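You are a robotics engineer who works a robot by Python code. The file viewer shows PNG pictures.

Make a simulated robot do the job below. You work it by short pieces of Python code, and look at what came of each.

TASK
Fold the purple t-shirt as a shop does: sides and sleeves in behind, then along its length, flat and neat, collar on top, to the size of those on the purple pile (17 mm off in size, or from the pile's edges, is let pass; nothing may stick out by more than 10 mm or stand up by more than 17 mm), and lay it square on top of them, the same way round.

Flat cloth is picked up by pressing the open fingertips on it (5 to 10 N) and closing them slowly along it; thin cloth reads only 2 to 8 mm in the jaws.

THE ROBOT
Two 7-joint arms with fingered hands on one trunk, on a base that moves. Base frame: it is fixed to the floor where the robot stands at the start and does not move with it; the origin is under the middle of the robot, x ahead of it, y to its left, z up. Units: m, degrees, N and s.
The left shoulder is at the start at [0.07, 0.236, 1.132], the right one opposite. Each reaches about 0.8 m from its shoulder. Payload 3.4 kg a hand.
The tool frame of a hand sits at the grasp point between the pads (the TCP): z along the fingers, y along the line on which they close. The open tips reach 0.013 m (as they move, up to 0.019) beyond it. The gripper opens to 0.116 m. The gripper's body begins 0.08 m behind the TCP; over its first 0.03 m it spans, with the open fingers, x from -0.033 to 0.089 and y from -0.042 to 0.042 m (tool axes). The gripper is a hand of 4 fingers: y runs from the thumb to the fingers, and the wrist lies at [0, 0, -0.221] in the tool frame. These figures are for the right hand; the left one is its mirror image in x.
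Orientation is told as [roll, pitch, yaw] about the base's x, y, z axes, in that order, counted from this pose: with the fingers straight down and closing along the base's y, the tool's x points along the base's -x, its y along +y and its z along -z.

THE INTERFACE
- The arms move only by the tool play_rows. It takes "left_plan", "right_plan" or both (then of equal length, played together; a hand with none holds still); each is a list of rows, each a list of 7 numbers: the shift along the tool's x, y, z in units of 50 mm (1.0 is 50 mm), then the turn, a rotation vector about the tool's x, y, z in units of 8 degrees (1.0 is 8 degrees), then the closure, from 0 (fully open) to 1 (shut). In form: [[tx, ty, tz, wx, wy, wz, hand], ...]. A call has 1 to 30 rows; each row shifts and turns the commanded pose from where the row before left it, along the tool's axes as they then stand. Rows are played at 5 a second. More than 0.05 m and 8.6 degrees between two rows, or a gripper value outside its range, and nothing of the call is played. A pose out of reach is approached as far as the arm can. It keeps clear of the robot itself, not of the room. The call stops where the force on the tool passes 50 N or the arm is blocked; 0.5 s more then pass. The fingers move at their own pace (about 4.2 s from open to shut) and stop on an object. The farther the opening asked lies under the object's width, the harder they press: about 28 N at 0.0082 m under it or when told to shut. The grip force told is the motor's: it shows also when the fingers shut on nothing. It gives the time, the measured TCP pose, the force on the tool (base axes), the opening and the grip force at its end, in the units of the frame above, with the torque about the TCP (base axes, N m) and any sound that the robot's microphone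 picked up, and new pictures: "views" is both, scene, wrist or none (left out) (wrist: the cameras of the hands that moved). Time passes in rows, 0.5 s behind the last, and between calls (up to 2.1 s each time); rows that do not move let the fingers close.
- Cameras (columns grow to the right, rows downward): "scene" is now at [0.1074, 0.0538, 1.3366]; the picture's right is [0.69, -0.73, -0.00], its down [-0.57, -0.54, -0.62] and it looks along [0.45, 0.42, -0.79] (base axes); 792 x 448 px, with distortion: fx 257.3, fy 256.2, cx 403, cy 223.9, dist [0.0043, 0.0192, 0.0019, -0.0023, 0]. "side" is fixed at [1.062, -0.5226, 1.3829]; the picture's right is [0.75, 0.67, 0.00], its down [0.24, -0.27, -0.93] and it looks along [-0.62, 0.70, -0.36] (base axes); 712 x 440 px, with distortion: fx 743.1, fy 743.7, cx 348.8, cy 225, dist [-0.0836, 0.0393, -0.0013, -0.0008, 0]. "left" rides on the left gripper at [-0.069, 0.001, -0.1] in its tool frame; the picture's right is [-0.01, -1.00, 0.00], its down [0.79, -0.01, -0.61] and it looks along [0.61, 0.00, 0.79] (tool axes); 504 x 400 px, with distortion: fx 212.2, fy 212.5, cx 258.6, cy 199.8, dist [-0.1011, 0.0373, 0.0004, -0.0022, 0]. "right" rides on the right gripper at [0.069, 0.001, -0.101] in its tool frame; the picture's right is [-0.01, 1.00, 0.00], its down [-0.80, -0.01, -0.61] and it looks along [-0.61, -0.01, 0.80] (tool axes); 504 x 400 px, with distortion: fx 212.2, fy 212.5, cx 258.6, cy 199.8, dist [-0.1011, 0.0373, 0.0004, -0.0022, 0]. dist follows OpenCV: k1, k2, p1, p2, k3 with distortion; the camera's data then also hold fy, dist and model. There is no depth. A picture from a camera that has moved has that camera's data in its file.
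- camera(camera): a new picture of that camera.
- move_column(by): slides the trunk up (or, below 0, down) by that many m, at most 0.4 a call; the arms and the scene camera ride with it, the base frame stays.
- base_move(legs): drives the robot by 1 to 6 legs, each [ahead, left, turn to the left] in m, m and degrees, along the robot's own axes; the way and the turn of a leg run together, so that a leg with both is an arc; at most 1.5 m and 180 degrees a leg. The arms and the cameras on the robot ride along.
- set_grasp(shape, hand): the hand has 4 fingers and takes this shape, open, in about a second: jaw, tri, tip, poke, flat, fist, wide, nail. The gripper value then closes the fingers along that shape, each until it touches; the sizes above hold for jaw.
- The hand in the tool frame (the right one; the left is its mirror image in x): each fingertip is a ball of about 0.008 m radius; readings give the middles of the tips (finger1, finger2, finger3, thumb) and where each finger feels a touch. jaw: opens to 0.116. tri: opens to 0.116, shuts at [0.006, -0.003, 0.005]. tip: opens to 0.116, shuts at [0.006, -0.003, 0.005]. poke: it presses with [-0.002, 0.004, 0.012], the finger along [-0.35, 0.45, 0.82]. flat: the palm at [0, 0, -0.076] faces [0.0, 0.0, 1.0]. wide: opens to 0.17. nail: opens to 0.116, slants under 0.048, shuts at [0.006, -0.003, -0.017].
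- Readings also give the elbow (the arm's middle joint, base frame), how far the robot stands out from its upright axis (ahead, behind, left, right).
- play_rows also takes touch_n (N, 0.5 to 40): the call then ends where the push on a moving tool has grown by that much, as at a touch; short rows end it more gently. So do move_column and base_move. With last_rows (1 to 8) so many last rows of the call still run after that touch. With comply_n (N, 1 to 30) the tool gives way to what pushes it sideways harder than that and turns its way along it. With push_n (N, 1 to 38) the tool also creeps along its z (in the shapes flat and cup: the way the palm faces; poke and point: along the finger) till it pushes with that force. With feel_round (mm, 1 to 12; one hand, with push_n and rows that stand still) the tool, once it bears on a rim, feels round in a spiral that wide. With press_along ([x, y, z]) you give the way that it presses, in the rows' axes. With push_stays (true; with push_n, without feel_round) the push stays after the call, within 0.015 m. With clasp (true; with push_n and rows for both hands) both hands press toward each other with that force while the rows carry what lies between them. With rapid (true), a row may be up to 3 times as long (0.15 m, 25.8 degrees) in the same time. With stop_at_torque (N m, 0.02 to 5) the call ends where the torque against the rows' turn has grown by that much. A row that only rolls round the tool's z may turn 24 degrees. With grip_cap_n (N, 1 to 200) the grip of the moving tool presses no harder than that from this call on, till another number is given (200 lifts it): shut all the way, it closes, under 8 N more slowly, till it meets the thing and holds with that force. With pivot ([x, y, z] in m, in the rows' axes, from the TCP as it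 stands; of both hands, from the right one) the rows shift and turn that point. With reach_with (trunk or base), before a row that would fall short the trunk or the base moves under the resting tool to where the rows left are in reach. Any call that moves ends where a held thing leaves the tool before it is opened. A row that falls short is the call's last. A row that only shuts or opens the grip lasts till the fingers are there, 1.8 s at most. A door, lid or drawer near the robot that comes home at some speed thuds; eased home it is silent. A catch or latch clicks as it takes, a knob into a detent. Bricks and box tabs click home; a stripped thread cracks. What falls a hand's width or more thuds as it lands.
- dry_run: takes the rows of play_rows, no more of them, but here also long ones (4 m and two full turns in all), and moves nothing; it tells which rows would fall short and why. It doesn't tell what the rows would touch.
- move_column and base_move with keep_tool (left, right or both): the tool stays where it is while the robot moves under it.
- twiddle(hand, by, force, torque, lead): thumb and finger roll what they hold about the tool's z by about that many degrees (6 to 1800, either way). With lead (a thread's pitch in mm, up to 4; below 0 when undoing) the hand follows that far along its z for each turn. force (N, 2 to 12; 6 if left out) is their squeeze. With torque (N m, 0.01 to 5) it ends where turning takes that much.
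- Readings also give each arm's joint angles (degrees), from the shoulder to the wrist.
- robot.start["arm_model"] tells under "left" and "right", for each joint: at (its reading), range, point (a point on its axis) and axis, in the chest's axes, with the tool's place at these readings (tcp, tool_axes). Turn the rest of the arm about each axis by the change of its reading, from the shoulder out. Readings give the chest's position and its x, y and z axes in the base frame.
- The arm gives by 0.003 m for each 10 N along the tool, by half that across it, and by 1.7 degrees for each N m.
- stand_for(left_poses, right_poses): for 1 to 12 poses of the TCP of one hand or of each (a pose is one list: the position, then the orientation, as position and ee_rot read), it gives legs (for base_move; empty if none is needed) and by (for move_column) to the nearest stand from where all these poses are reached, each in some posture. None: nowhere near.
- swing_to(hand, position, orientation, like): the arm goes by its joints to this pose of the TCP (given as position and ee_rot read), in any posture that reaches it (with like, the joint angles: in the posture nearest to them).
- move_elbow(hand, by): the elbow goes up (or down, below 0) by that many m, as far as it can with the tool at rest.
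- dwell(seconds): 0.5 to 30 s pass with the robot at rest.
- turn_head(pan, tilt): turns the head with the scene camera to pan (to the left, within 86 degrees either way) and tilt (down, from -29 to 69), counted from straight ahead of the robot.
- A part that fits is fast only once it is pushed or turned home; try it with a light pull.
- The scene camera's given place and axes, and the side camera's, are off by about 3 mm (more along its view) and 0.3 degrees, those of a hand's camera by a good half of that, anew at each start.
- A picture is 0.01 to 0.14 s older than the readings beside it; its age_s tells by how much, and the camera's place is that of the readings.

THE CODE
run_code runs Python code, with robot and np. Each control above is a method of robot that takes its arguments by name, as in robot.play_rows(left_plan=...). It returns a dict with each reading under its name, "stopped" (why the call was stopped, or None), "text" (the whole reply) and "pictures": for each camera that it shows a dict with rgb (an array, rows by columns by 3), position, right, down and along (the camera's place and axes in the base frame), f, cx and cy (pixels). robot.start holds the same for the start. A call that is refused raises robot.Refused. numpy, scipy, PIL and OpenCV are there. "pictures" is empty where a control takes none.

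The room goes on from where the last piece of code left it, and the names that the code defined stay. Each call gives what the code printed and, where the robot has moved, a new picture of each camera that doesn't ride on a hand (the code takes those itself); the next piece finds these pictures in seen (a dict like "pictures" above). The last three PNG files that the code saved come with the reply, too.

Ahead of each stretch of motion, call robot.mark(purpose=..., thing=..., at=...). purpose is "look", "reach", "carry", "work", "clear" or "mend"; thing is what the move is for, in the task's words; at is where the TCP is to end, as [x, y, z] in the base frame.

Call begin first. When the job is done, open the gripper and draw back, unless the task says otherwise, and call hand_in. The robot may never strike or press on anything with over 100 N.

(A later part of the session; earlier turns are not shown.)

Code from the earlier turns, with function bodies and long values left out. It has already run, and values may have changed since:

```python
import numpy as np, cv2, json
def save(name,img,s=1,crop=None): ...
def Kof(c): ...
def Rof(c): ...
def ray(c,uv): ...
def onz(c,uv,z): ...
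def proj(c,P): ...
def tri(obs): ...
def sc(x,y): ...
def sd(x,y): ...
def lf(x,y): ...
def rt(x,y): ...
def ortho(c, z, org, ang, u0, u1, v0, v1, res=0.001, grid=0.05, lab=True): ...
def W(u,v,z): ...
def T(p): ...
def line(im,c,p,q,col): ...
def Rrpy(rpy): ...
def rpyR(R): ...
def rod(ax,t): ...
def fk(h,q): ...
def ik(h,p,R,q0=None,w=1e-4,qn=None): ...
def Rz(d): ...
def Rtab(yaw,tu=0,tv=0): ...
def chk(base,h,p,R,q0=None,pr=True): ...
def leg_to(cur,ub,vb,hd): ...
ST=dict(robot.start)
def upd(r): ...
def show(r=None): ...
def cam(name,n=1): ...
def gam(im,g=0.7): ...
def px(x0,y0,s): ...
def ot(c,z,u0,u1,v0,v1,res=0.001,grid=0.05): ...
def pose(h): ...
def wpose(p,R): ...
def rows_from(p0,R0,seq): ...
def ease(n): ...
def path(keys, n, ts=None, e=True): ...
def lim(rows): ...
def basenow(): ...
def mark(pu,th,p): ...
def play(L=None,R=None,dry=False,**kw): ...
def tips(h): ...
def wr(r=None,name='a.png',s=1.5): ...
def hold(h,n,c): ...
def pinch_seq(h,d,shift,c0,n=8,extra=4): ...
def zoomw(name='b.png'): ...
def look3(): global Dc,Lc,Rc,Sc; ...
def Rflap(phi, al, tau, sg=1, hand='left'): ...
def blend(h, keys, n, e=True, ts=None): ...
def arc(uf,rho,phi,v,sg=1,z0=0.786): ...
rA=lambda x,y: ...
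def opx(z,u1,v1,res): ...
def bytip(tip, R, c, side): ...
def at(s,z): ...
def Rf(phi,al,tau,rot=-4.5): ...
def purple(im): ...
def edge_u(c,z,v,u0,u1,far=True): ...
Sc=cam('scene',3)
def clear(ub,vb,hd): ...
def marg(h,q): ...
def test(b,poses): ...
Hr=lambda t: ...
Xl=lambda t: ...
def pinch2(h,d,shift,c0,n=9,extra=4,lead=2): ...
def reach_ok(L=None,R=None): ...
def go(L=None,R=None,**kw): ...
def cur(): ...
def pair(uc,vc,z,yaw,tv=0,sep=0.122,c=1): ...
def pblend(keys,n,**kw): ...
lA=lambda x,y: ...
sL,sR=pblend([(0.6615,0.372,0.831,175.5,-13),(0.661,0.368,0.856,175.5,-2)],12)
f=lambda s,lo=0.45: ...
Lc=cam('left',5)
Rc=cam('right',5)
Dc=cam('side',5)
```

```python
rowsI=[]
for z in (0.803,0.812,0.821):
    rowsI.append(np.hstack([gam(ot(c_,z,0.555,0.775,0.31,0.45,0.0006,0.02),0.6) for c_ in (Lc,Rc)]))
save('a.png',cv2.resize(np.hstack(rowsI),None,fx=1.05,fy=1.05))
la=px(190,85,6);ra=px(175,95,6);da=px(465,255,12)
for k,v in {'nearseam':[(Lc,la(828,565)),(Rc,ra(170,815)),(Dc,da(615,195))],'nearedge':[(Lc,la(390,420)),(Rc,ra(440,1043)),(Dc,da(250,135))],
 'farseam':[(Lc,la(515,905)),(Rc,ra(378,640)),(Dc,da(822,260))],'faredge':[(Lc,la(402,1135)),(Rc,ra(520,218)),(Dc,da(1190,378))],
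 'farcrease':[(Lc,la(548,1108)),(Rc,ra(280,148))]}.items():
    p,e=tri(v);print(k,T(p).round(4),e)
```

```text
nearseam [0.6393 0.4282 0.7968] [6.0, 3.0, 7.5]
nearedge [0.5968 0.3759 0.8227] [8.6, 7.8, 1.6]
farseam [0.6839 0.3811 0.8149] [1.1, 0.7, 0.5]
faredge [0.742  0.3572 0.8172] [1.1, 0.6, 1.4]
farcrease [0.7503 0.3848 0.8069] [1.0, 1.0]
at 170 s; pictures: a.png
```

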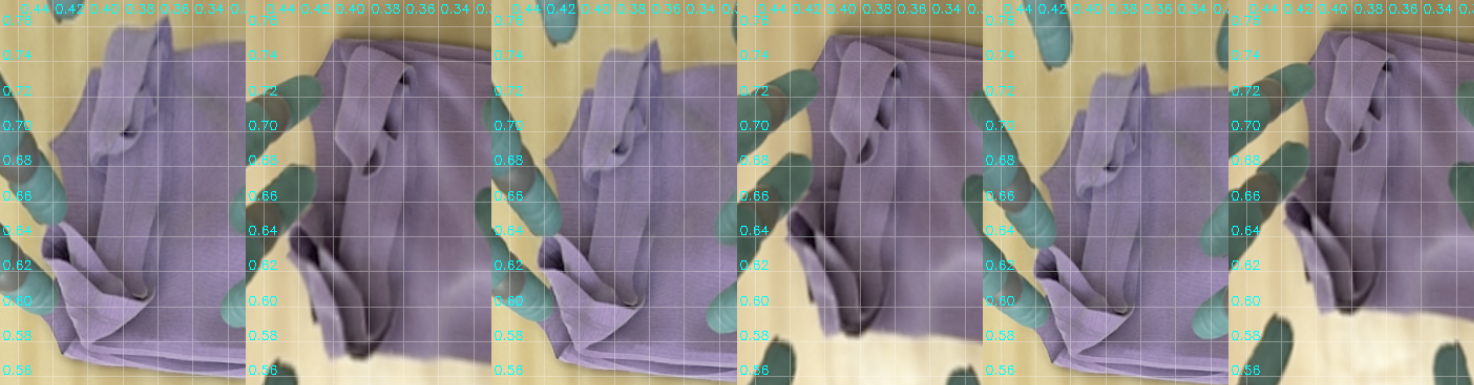

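```python
def pairtip(uc,vc,z,yaw,tv,c,side=1,sep=0.122):
    a,b=pair(uc,vc,z,yaw,tv,sep,c);return bytip(a[0],a[1],c,side),bytip(b[0],b[1],c,side)
def pb(ps,n,**kw): return blend('left',[p[0] for p in ps],n,**kw),blend('right',[p[1] for p in ps],n,**kw)
mark('work','turned-back hem of the purple t-shirt',(0.604,0.44,0.83))
c=0.45
sL,sR=pb([pairtip(0.659,0.338,0.828,175,6,c),pairtip(0.660,0.346,0.8125,175,12,c),pairtip(0.661,0.362,0.811,175,12,c),pairtip(0.662,0.380,0.812,175,12,c),pairtip(0.6635,0.402,0.812,175,14,c)],18)
r=go(sL,sR);print(tips('left'),tips('right'))
look3()
save('b.png',gam(Dc['rgb'],0.7),5,(420,210,630,370))
save('c.png',np.hstack([gam(ot(c_,0.80,0.52,0.80,0.16,0.46,0.0006,0.02),0.7) for c_ in (Sc,Lc,Rc)]))
```

```text
stopped None
l [0.606  0.4457 0.8268] rpy [-1.420e+01  1.000e-01  1.752e+02] F [-0.2 -0.   0.9] open 0.0635 grip 0.0 q [60.4, 27.5, -85.9, 98.3, -129.1, 92.6, 126.3]
r [0.7266 0.4345 0.826 ] rpy [-14.   -0.3 175.1] F [-0.4 -1.4  1.2] open 0.0632 grip 0.1 q [71.3, 6.9, -93.5, 61.3, -104.3, 62.1, 2.2]
base [0.273 0.126] 30.2 chest z 1.2111 t 174.1
["left joints allow a turn about the tool's z of: [310.0, -70.0]", "right joints allow a turn about the tool's z of: [170.0, -170.0]"]
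[[0.5841 0.4093 0.8119]
 [0.6221 0.4064 0.8122]
 [0.6274 0.4838 0.8318]
 [0.5907 0.4875 0.832 ]] [[0.7428 0.3951 0.813 ]
 [0.7045 0.3989 0.8131]
 [0.7114 0.4764 0.8306]
 [0.7491 0.4727 0.8308]]
at 174 s; pictures: scene, side, a.png, b.png, c.png
```

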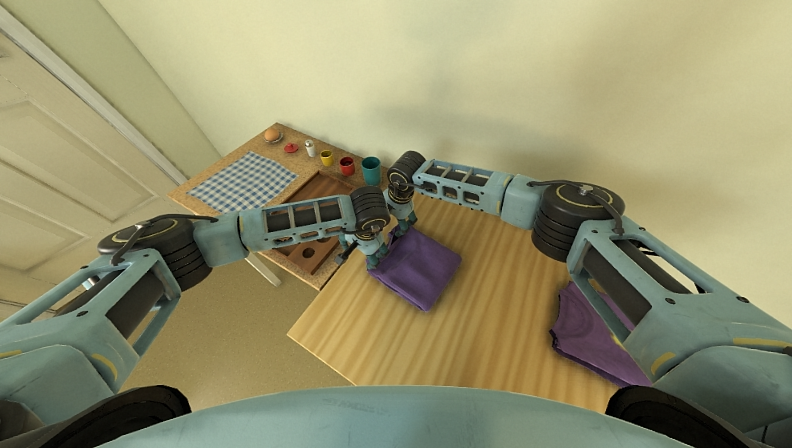

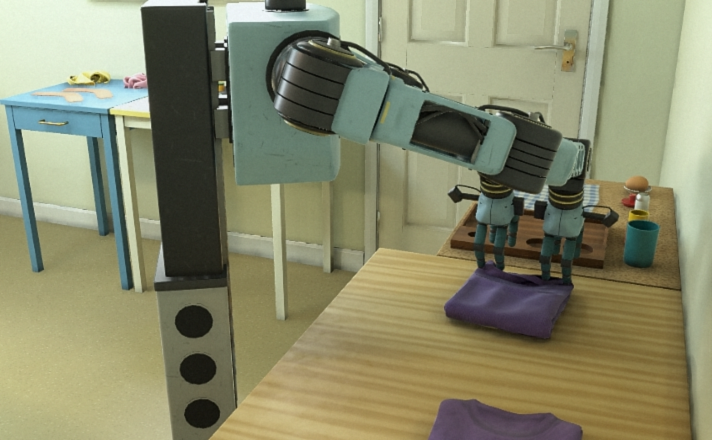

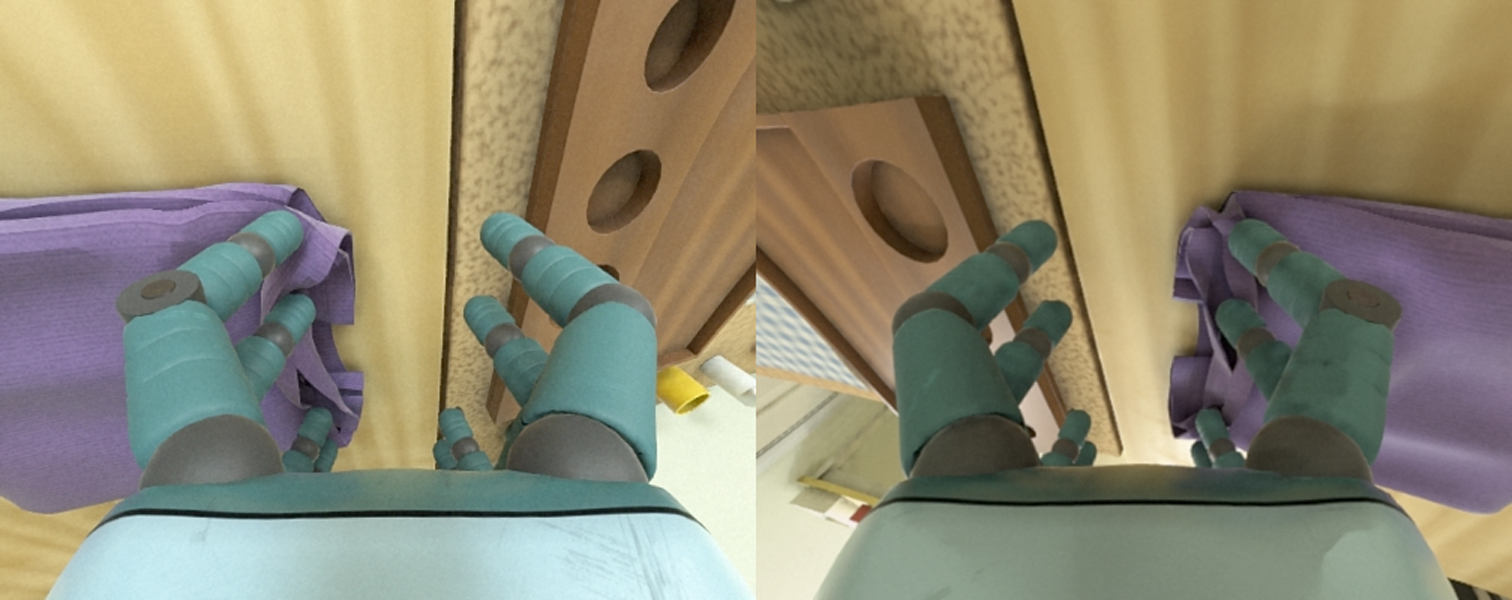

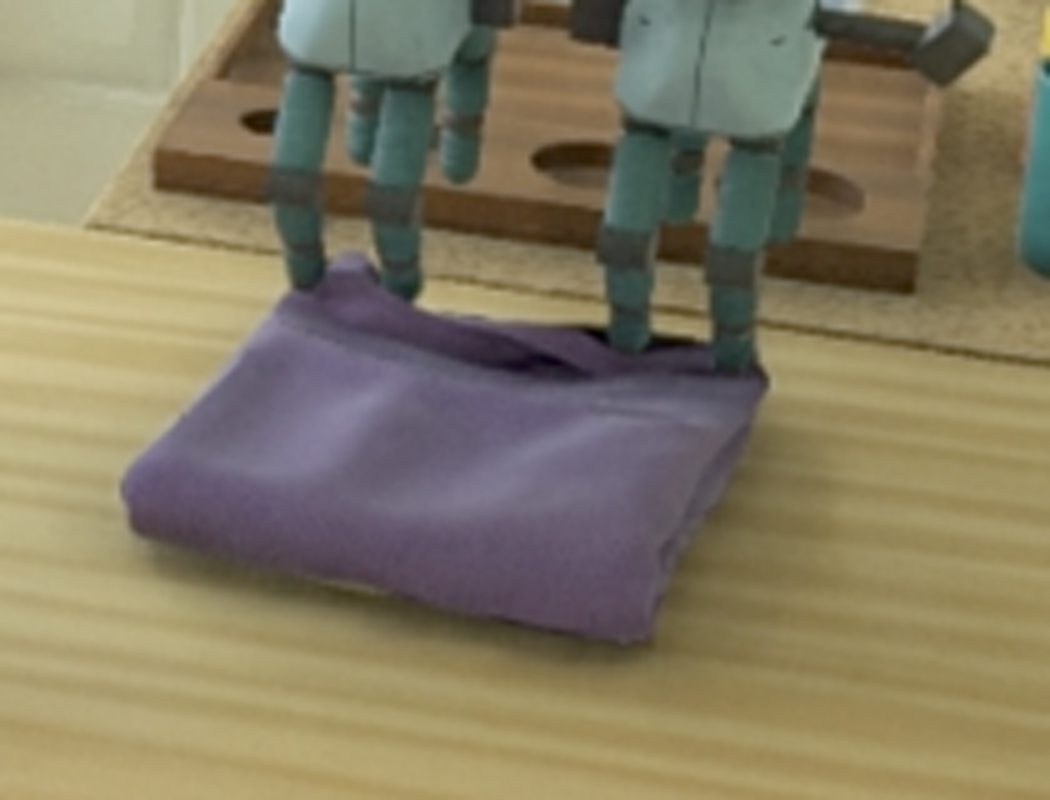

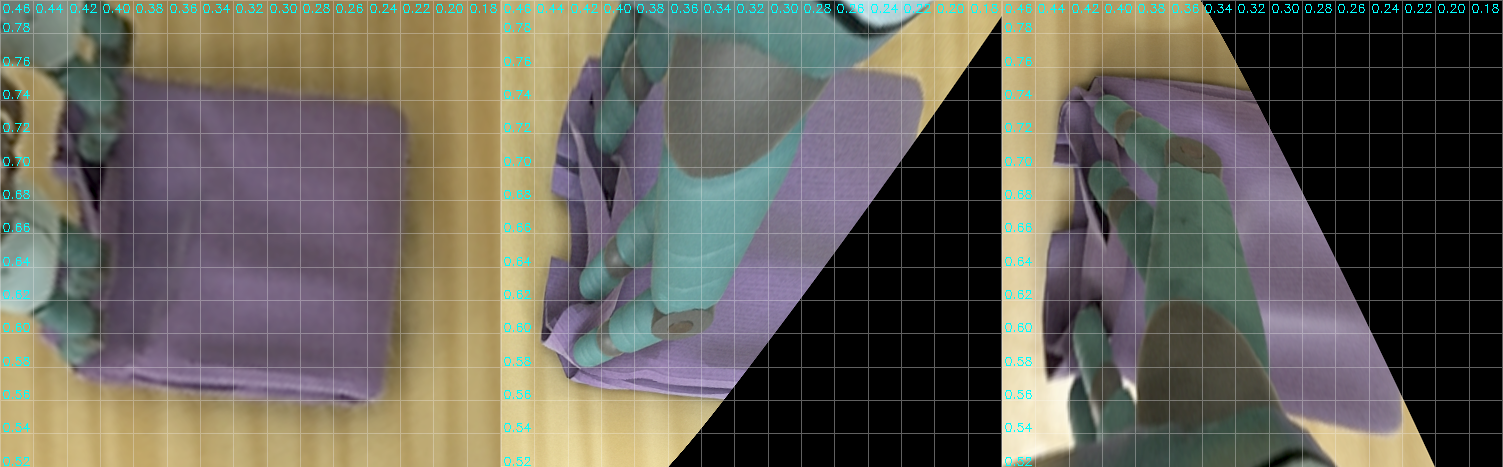

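```python
Lc=cam('left',5);Rc=cam('right',5);Dc=cam('side',5)
save('a.png',np.hstack([cv2.resize(gam(Lc['rgb'],0.6)[110:310,140:260],None,fx=6,fy=6,interpolation=cv2.INTER_CUBIC),cv2.resize(gam(Rc['rgb'],0.6)[110:310,260:380],None,fx=6,fy=6,interpolation=cv2.INTER_CUBIC)]))
save('c.png',gam(Dc['rgb'],0.62),12,(465,250,585,310))
```

```text
at 174 s; pictures: a.png, c.png
```

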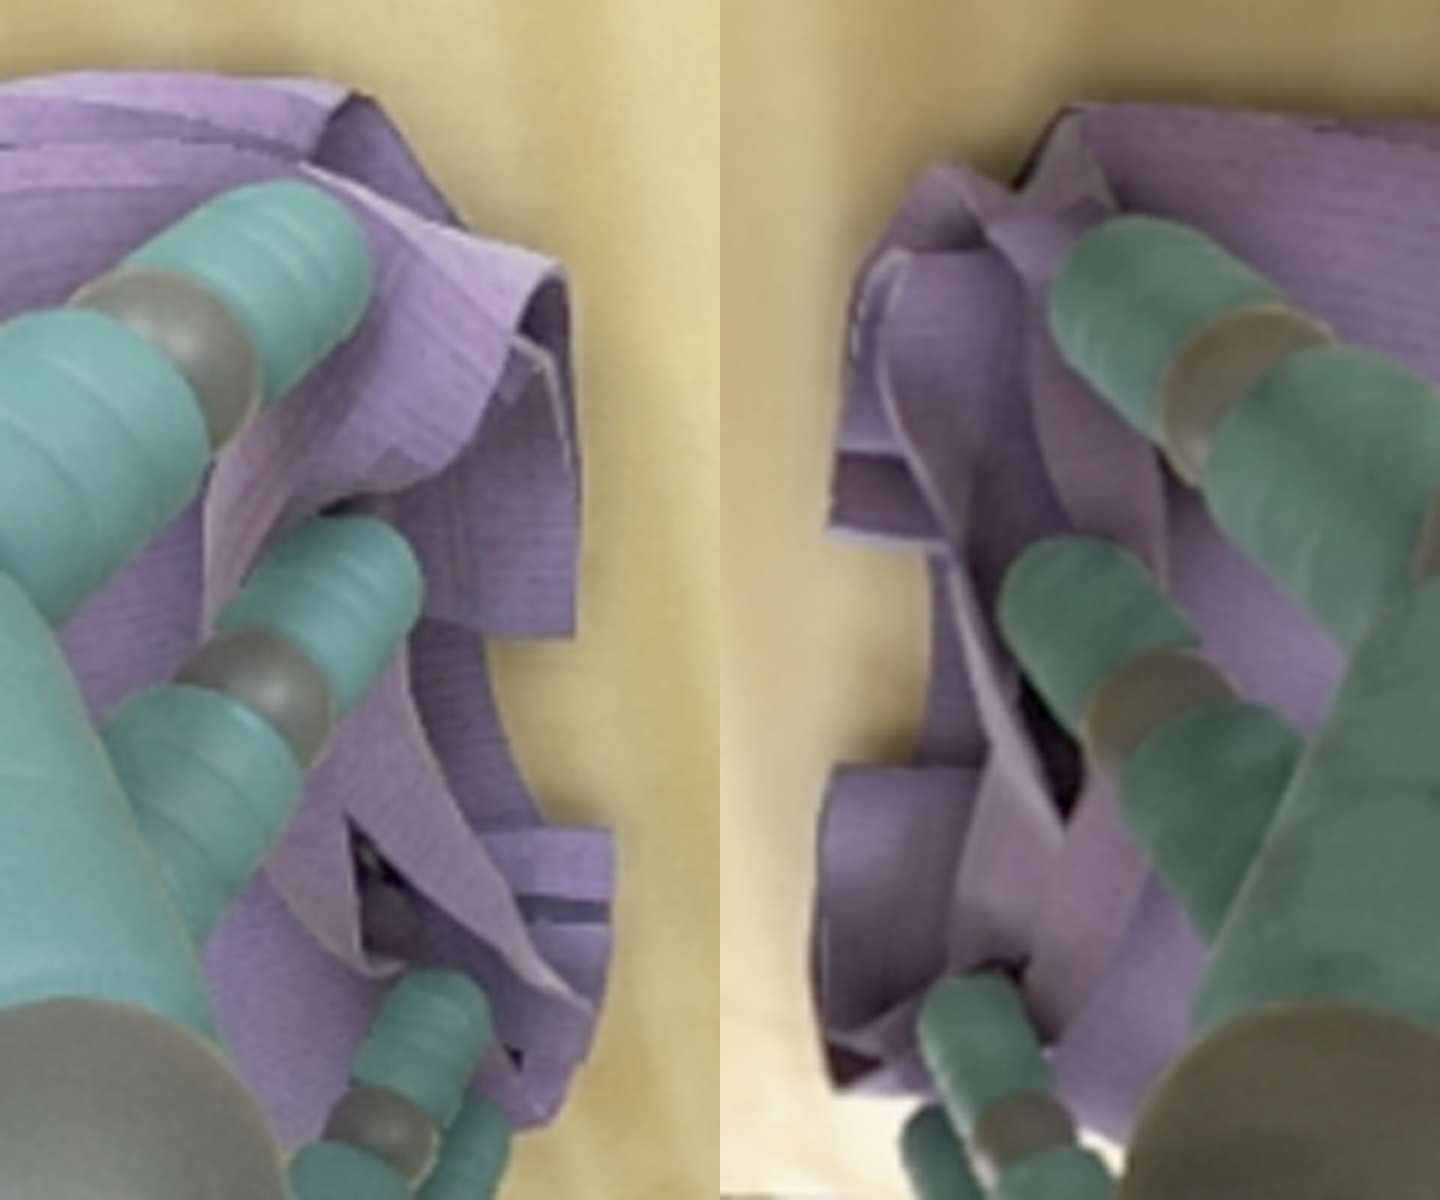

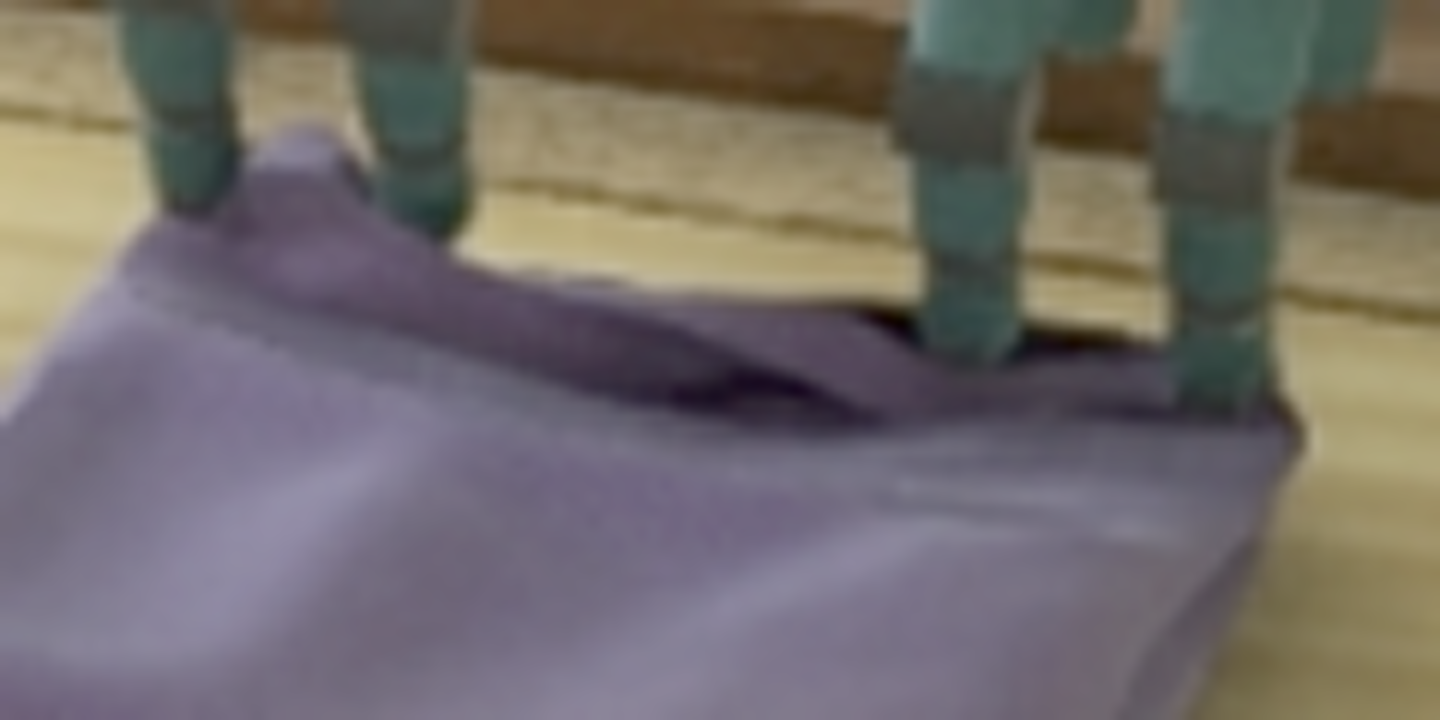

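```python
sL,sR=pb([pairtip(0.6645,0.416,0.811,175,15,c),pairtip(0.666,0.431,0.812,175,16,c),pairtip(0.6665,0.437,0.828,175,16,c),pairtip(0.664,0.41,0.855,175,10,c)],16)
r=go(sL,sR)
look3()
save('b.png',gam(Dc['rgb'],0.7),6,(420,230,600,360))
save('c.png',np.hstack([gam(ot(c_,0.80,0.52,0.80,0.18,0.48,0.0006,0.02),0.7) for c_ in (Sc,Lc,Rc)]))
```

```text
stopped None
l [0.6069 0.4533 0.8669] rpy [-9.900e+00  1.000e-01  1.751e+02] F [-0.6 -0.1 -0.5] open 0.0635 grip 0.1 q [62.8, 31.0, -80.9, 101.5, -122.2, 94.7, 123.2]
r [0.7289 0.4432 0.8671] rpy [-10.    0.3 175.1] F [ 0.3 -0.7  0.2] open 0.0632 grip 0.1 q [75.9, 3.0, -92.0, 57.6, -101.2, 70.1, 1.2]
base [0.273 0.126] 30.2 chest z 1.2111 t 177.9
["left joints allow a turn about the tool's z of: [300.0, -70.0]", "right joints allow a turn about the tool's z of: [170.0, -170.0]"]
at 178 s; pictures: scene, side, a.png, b.png, c.png
```

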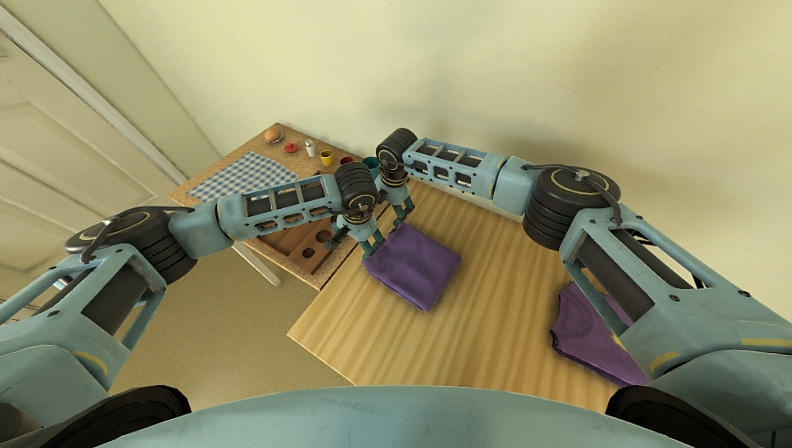

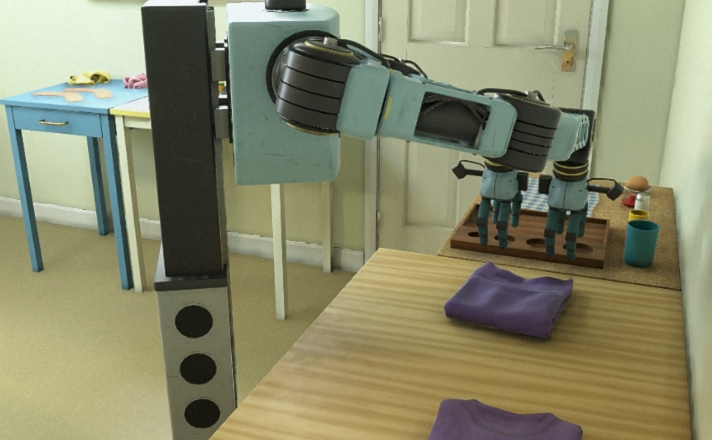

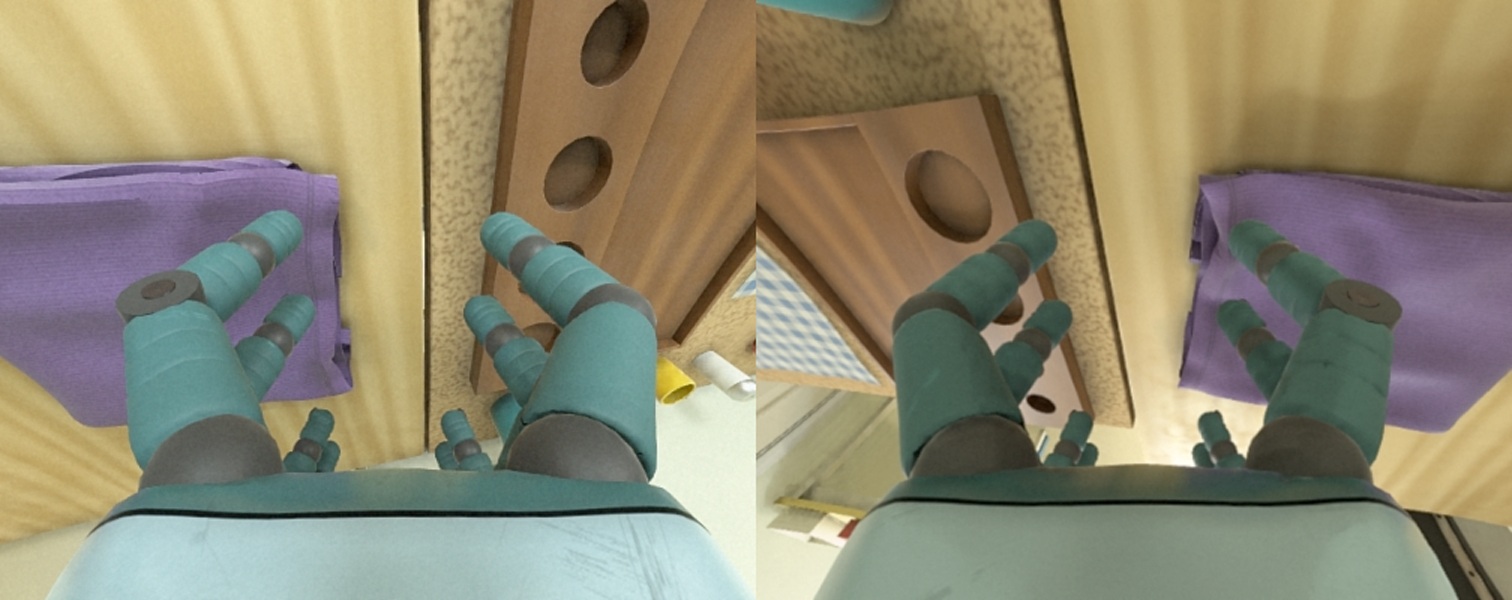

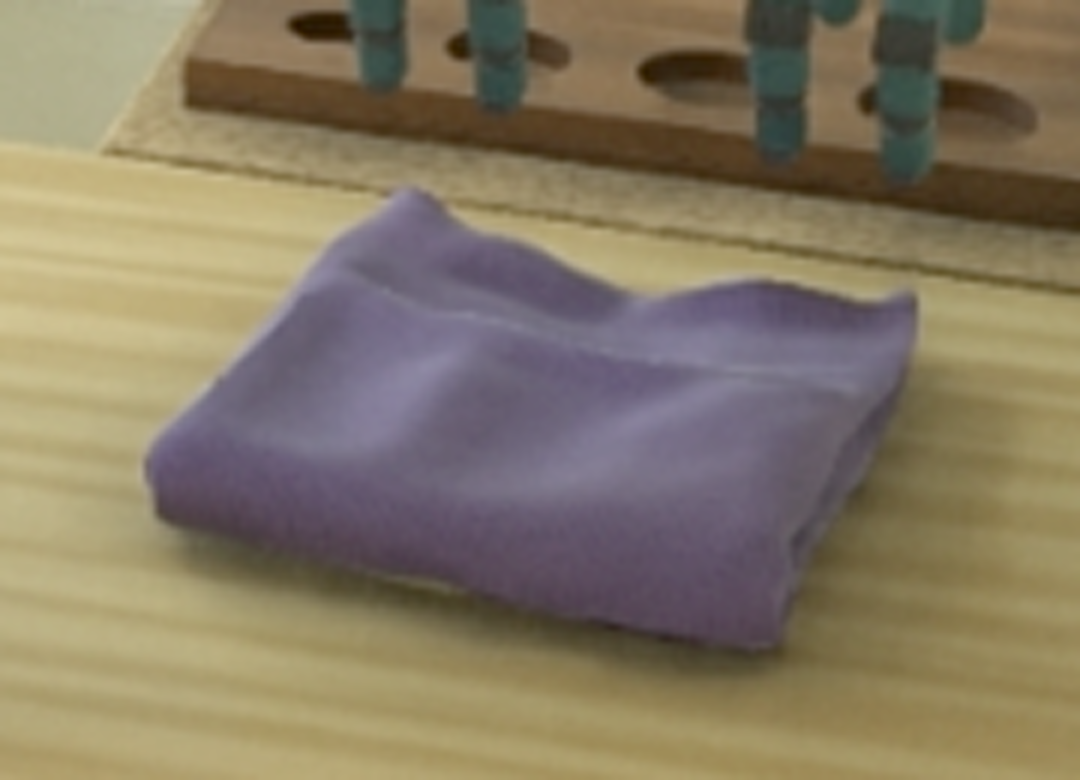

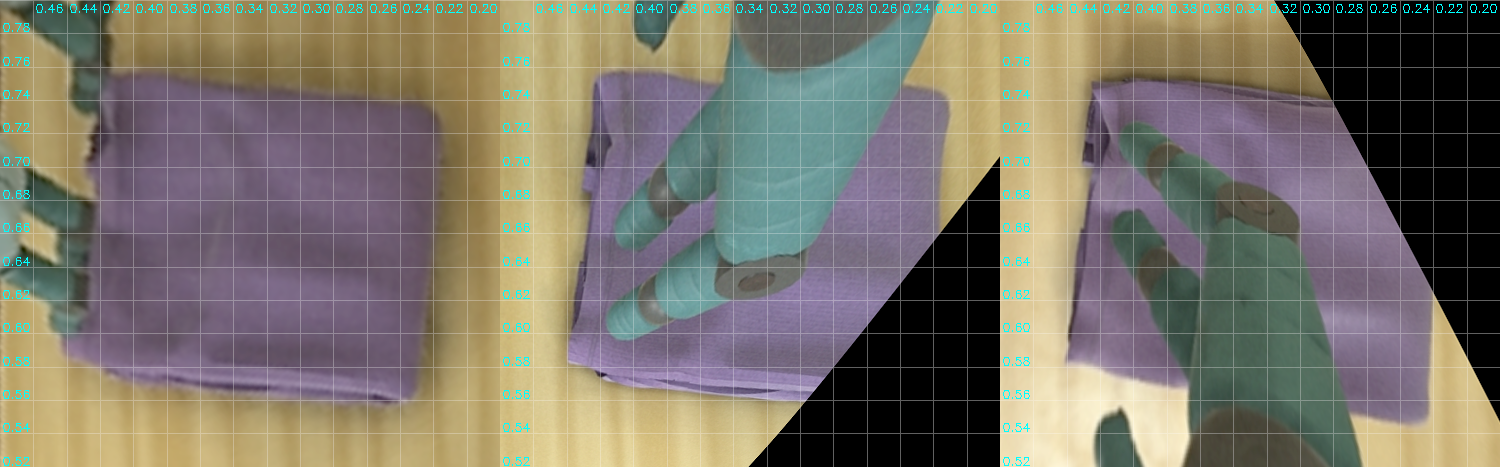

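```python
mark('reach','fold of the purple t-shirt',(0.588,0.24,0.80))
c=0.755
sL,sR=pblend([(0.660,0.36,0.868,175.5,9,0.122,0.6),(0.652,0.27,0.858,175.5,9,0.122,c),(0.6495,0.236,0.838,175.5,9,0.122,c)],15)
r=go(sL,sR)
look3()
save('b.png',np.hstack([gam(ot(c_,0.797,0.53,0.77,0.16,0.34,0.0004,0.02),0.7) for c_ in (Sc,Lc,Rc)]))
save('c.png',np.hstack([cv2.resize(gam(Lc['rgb'],0.6)[90:290,150:350],None,fx=3.6,fy=3.6,interpolation=cv2.INTER_CUBIC),cv2.resize(gam(Rc['rgb'],0.6)[90:290,160:360],None,fx=3.6,fy=3.6,interpolation=cv2.INTER_CUBIC)]))
```

```text
stopped None
l [0.5879 0.2402 0.8381] rpy [ -9.3   0.  175.1] F [ 0.3 -0.3  0.9] open 0.0284 grip 0.0 q [57.1, 1.2, -90.0, 95.3, -128.0, 100.1, 147.6]
r [0.7089 0.231  0.8373] rpy [ -9.3  -0.3 175.5] F [-0.6 -0.4  0.8] open 0.0293 grip 0.0 q [72.2, 47.1, -97.7, 110.3, -111.0, 66.0, 12.1]
base [0.273 0.126] 30.2 chest z 1.2105 t 182.2
["left joints allow a turn about the tool's z of: [330.0, -40.0]", "right joints allow a turn about the tool's z of: [200.0, -190.0]"]
at 182 s; pictures: scene, side, a.png, b.png, c.png
```

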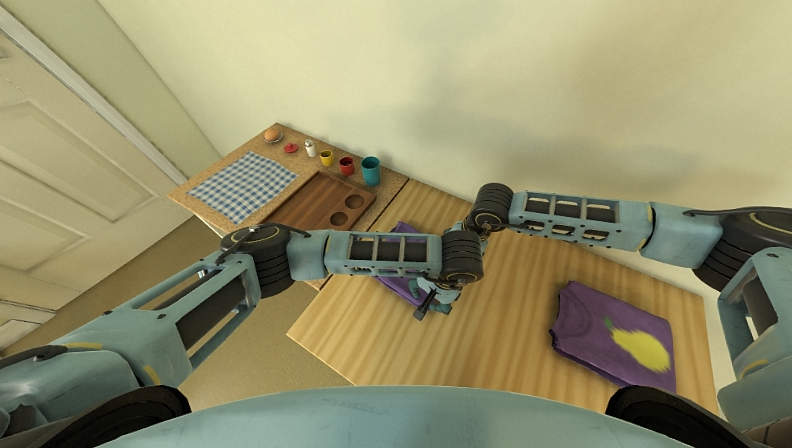

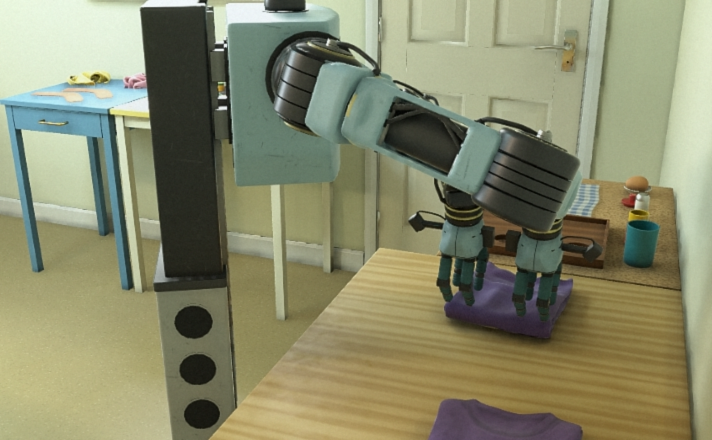

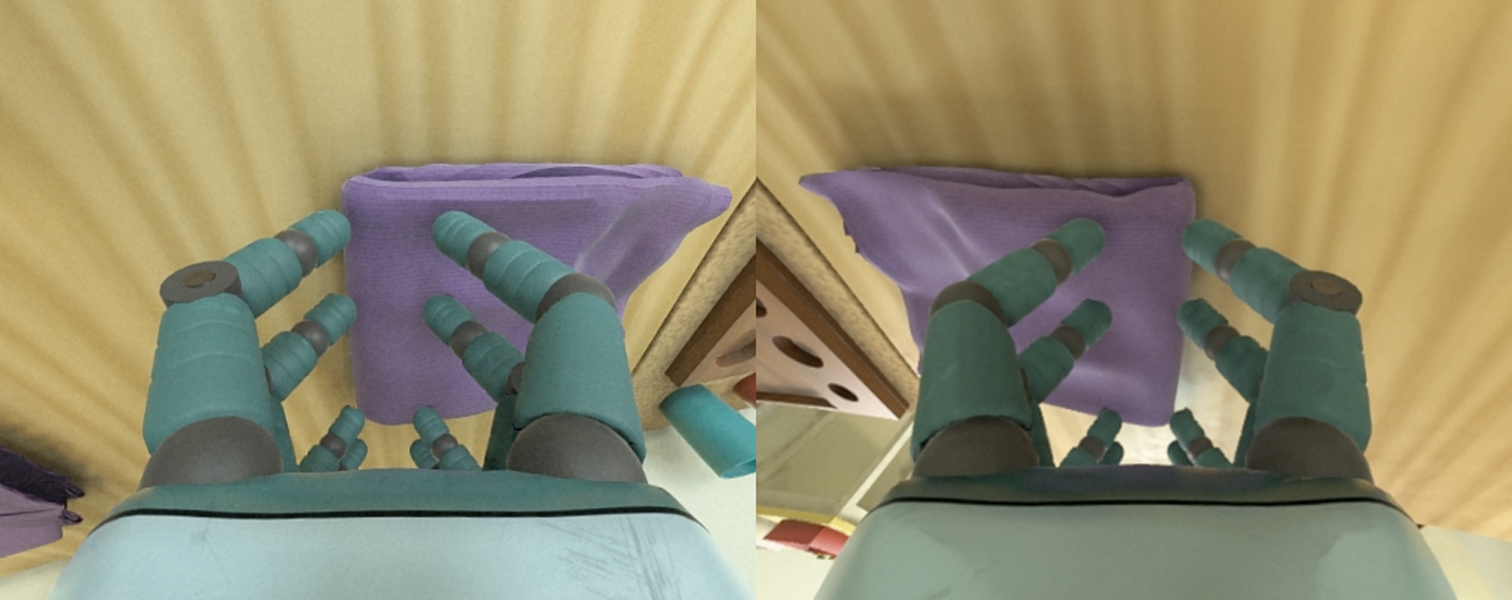

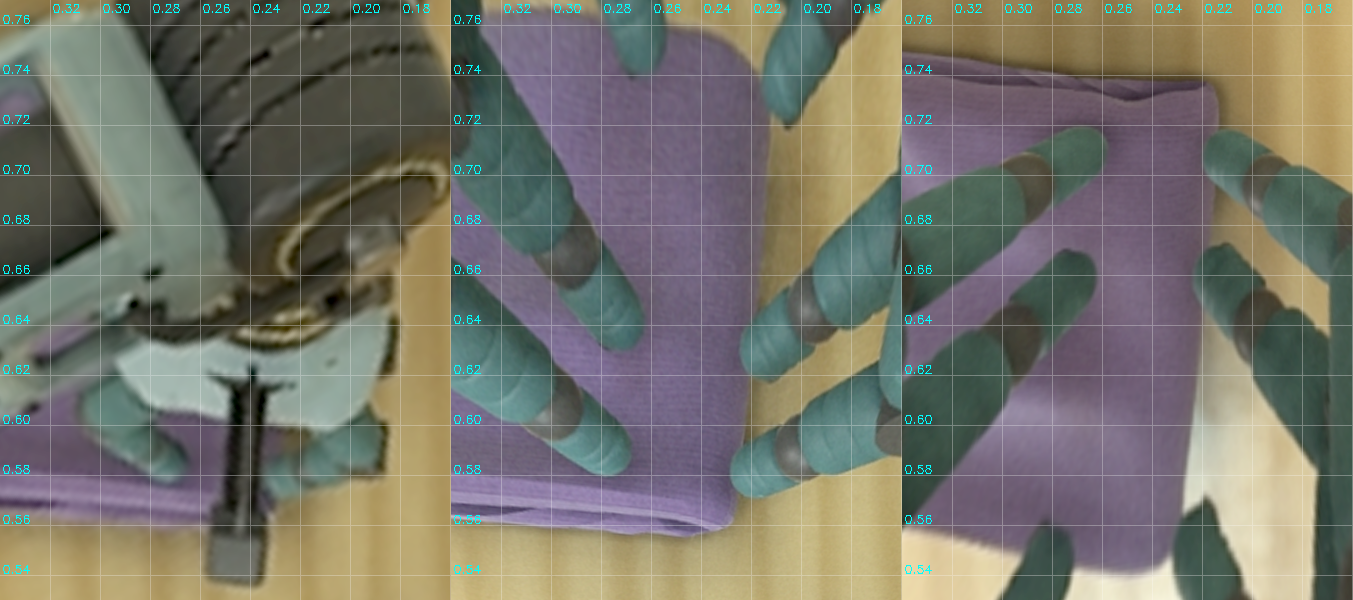

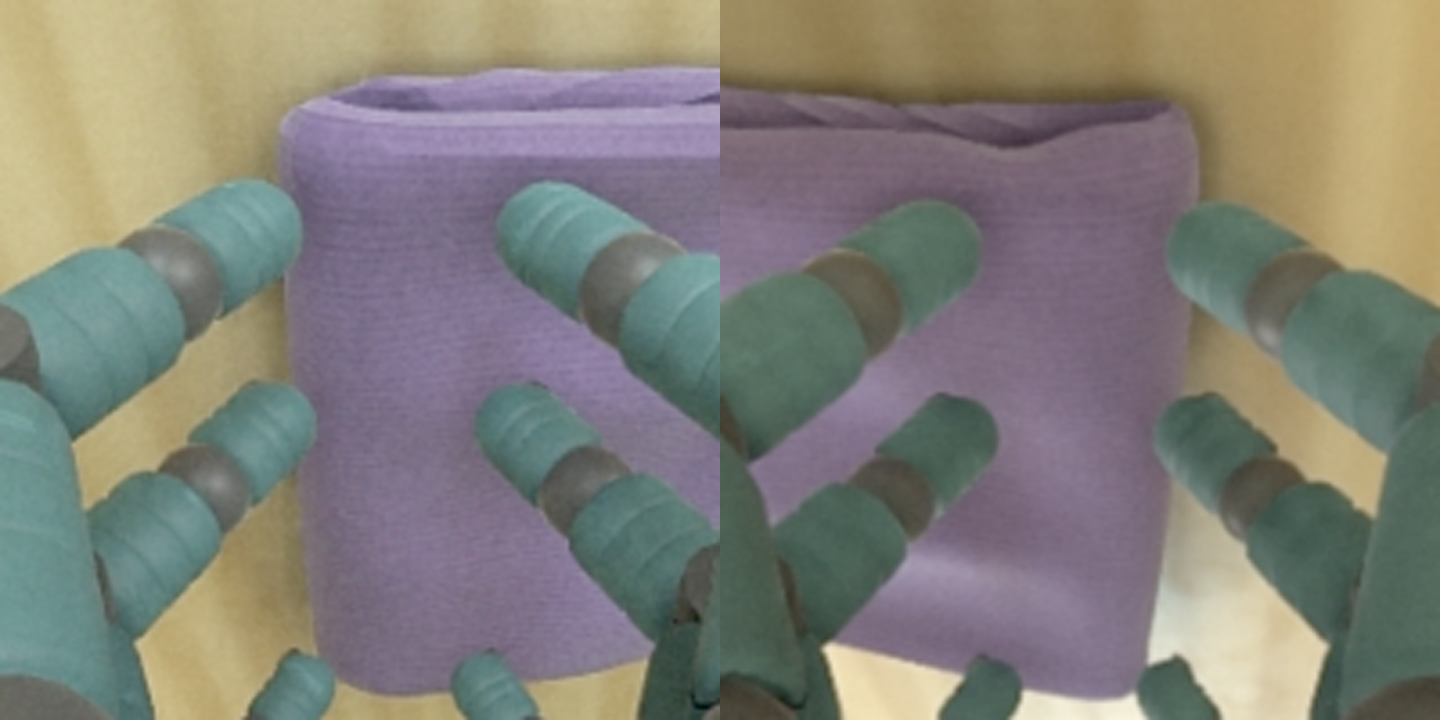

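```python
def simpath(b,keys,q,n=4):
    K=np.array(keys,float);out=[]
    for i in range(len(K)-1):
        for t in np.linspace(0,1,n,endpoint=(i==len(K)-2)):
            k=K[i]+(K[i+1]-K[i])*t;ps=pair(*k);row=[]
            for h,p in zip(('left','right'),ps):
                q[h],e,ea=chk(b,h,p[0],p[1],q[h],pr=False);row.append((round(e*1000),round(float(marg(h,q[h])))))
            out.append((k.round(3).tolist(),row))
    for o in out[::2]+out[-1:]: print(o)
    print(q['left'].round(0),q['right'].round(0));return q
A_=basenow();B_=(0.28,0.035,-29,0.08)
q={'left':np.array(ST['left_joint angles']),'right':np.array(ST['right_joint angles'])}
q=simpath(A_,[(0.648,0.24,0.8,175.5,9),(0.65,0.30,0.94,175,0),(0.64,0.29,1.02,165,0),(0.62,0.10,1.02,90,0)],q)
q=simpath(B_,[(0.62,0.10,1.02,90,0),(0.70,0.02,1.02,20,0),(0.72,0.012,1.0,1,0),(0.72,-0.05,0.99,1,0),(0.72,-0.21,0.84,1,12)],q)
print([np.round(clear(A_[0]+(B_[0]-A_[0])*t,A_[1]+(B_[1]-A_[1])*t,A_[2]+(B_[2]-A_[2])*t),3) for t in (0,.25,.5,.75,1)])
```

```text
([0.648, 0.24, 0.8, 175.5, 9.0], [(0, 23), (0, 39)])
([0.649, 0.27, 0.87, 175.25, 4.5], [(0, 23), (0, 35)])
([0.65, 0.3, 0.94, 175.0, 0.0], [(0, 27), (0, 30)])
([0.645, 0.295, 0.98, 170.0, 0.0], [(0, 31), (0, 29)])
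([0.64, 0.29, 1.02, 165.0, 0.0], [(0, 32), (0, 28)])
([0.627, 0.163, 1.02, 115.0, 0.0], [(0, 25), (0, 4)])
([0.62, 0.1, 1.02, 90.0, 0.0], [(0, 13), (24, 1)])
[101. -10. -93.  88. -79.  85.  67.] [ 49.  79. -40. 143. -80. 105.  93.]
([0.62, 0.1, 1.02, 90.0, 0.0], [(29, 1), (0, 7)])
([0.66, 0.06, 1.02, 55.0, 0.0], [(0, 6), (0, 12)])
([0.7, 0.02, 1.02, 20.0, 0.0], [(0, 23), (0, 12)])
([0.71, 0.016, 1.01, 10.5, 0.0], [(0, 25), (0, 11)])
([0.72, 0.012, 1.0, 1.0, 0.0], [(0, 26), (0, 8)])
([0.72, -0.019, 0.995, 1.0, 0.0], [(0, 27), (0, 14)])
([0.72, -0.05, 0.99, 1.0, 0.0], [(0, 28), (0, 19)])
([0.72, -0.157, 0.89, 1.0, 8.0], [(0, 36), (0, 28)])
([0.72, -0.21, 0.84, 1.0, 12.0], [(0, 38), (0, 28)])
[  65.   15.  -79.   65. -111.   71.  -12.] [  73.   13.  -97.   86. -114.   87.  137.]
[array([0.032, 0.039]), array([0.053, 0.061]), array([0.094, 0.08 ]), array([0.048, 0.061]), array([0.023, 0.036])]
at 182 s; pictures: none, as the robot has not moved
```

```python
res=[]
for uc in (0.66,0.69,0.72):
  for vc in (0.06,0.09,0.12):
    for yaw in (60,90,120):
      ps=pair(uc,vc,1.01,yaw);m=[]
      for b in (A_,B_):
        for h,p in zip(('left','right'),ps):
            q0=np.array([90,20,-90,90,-85,85,70.]);qq,e,ea=chk(b,h,p[0],p[1],q0,pr=False);m.append(round(float(marg(h,qq))) if e<0.002 else -round(e*1000))
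      res.append((min(m),uc,vc,yaw,m))
for x in sorted(res,reverse=True)[:8]: print(x)
```

```text
(1, 0.69, 0.09, 90, [2, 3, 2, 1])
(-5, 0.69, 0.06, 120, [-4, 8, -5, -3])
(-7, 0.69, 0.12, 60, [1, -2, 8, -7])
(-9, 0.69, 0.06, 90, [-9, 1, 4, 6])
(-10, 0.72, 0.09, 90, [-8, 9, 9, -10])
(-11, 0.69, 0.09, 60, [-11, -8, 9, 3])
(-11, 0.66, 0.09, 90, [6, -9, -11, 5])
(-12, 0.69, 0.12, 90, [8, 5, 1, -12])
at 182 s; pictures: none, as the robot has not moved
```

```python
c=0.755
sL,sR=pblend([(0.648,0.2315,0.82,175.5,7,0.122,c),(0.648,0.2315,0.803,175.5,6,0.122,c)],8)
r=go(sL,sR)
ps=[pair(0.648,0.2315,z,175.5,6,0.122,c) for z in (0.801,0.7995,0.799,0.799,0.799,0.799,0.799)]
r=play([p[0] for p in ps],[p[1] for p in ps],push_n=8);print(tips('left'),tips('right'))
zoomw('a.png')
Dc=cam('side',2);save('b.png',gam(Dc['rgb'],0.7),7,(420,250,600,360))
```

```text
stopped None
l [0.5867 0.2368 0.8032] rpy [ -6.   -0.3 175.6] F [ 0.8 -0.1  1.1] open 0.0284 grip 0.0 q [53.8, 2.5, -91.4, 92.0, -129.5, 93.6, 145.6]
r [0.709  0.2268 0.8036] rpy [ -5.8  -0.2 175.5] F [-0.6 -0.7  2.3] open 0.0293 grip 0.1 q [70.8, 43.2, -101.0, 104.8, -112.0, 65.2, 11.8]
base [0.273 0.126] 30.2 chest z 1.2112 t 184.3
["left joints allow a turn about the tool's z of: [330.0, -50.0]", "right joints allow a turn about the tool's z of: [170.0, -190.0]"]
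stopped None
l [0.5871 0.236  0.7977] rpy [ -6.1   0.5 175.6] F [-0.2  0.3  7. ] open 0.029 grip 0.1 q [53.4, 2.4, -92.1, 91.5, -130.5, 92.6, 145.7]
r [0.7086 0.227  0.7995] rpy [ -6.4   0.2 175.5] F [-0.4 -0.7  6.8] open 0.0284 grip 0.1 q [70.2, 43.3, -101.2, 104.6, -113.1, 64.2, 12.1]
base [0.273 0.126] 30.2 chest z 1.2112 t 186.3
["left joints allow a turn about the tool's z of: [330.0, -50.0]", "right joints allow a turn about the tool's z of: [170.0, -190.0]"]
[[0.5658 0.2164 0.7901]
 [0.6043 0.2129 0.7905]
 [0.6077 0.2566 0.7961]
 [0.5712 0.2592 0.7966]] [[0.7262 0.2047 0.7916]
 [0.6881 0.2072 0.7936]
 [0.6921 0.2506 0.7968]
 [0.7288 0.2479 0.7974]]
at 186 s; pictures: scene, side, a.png, b.png
```

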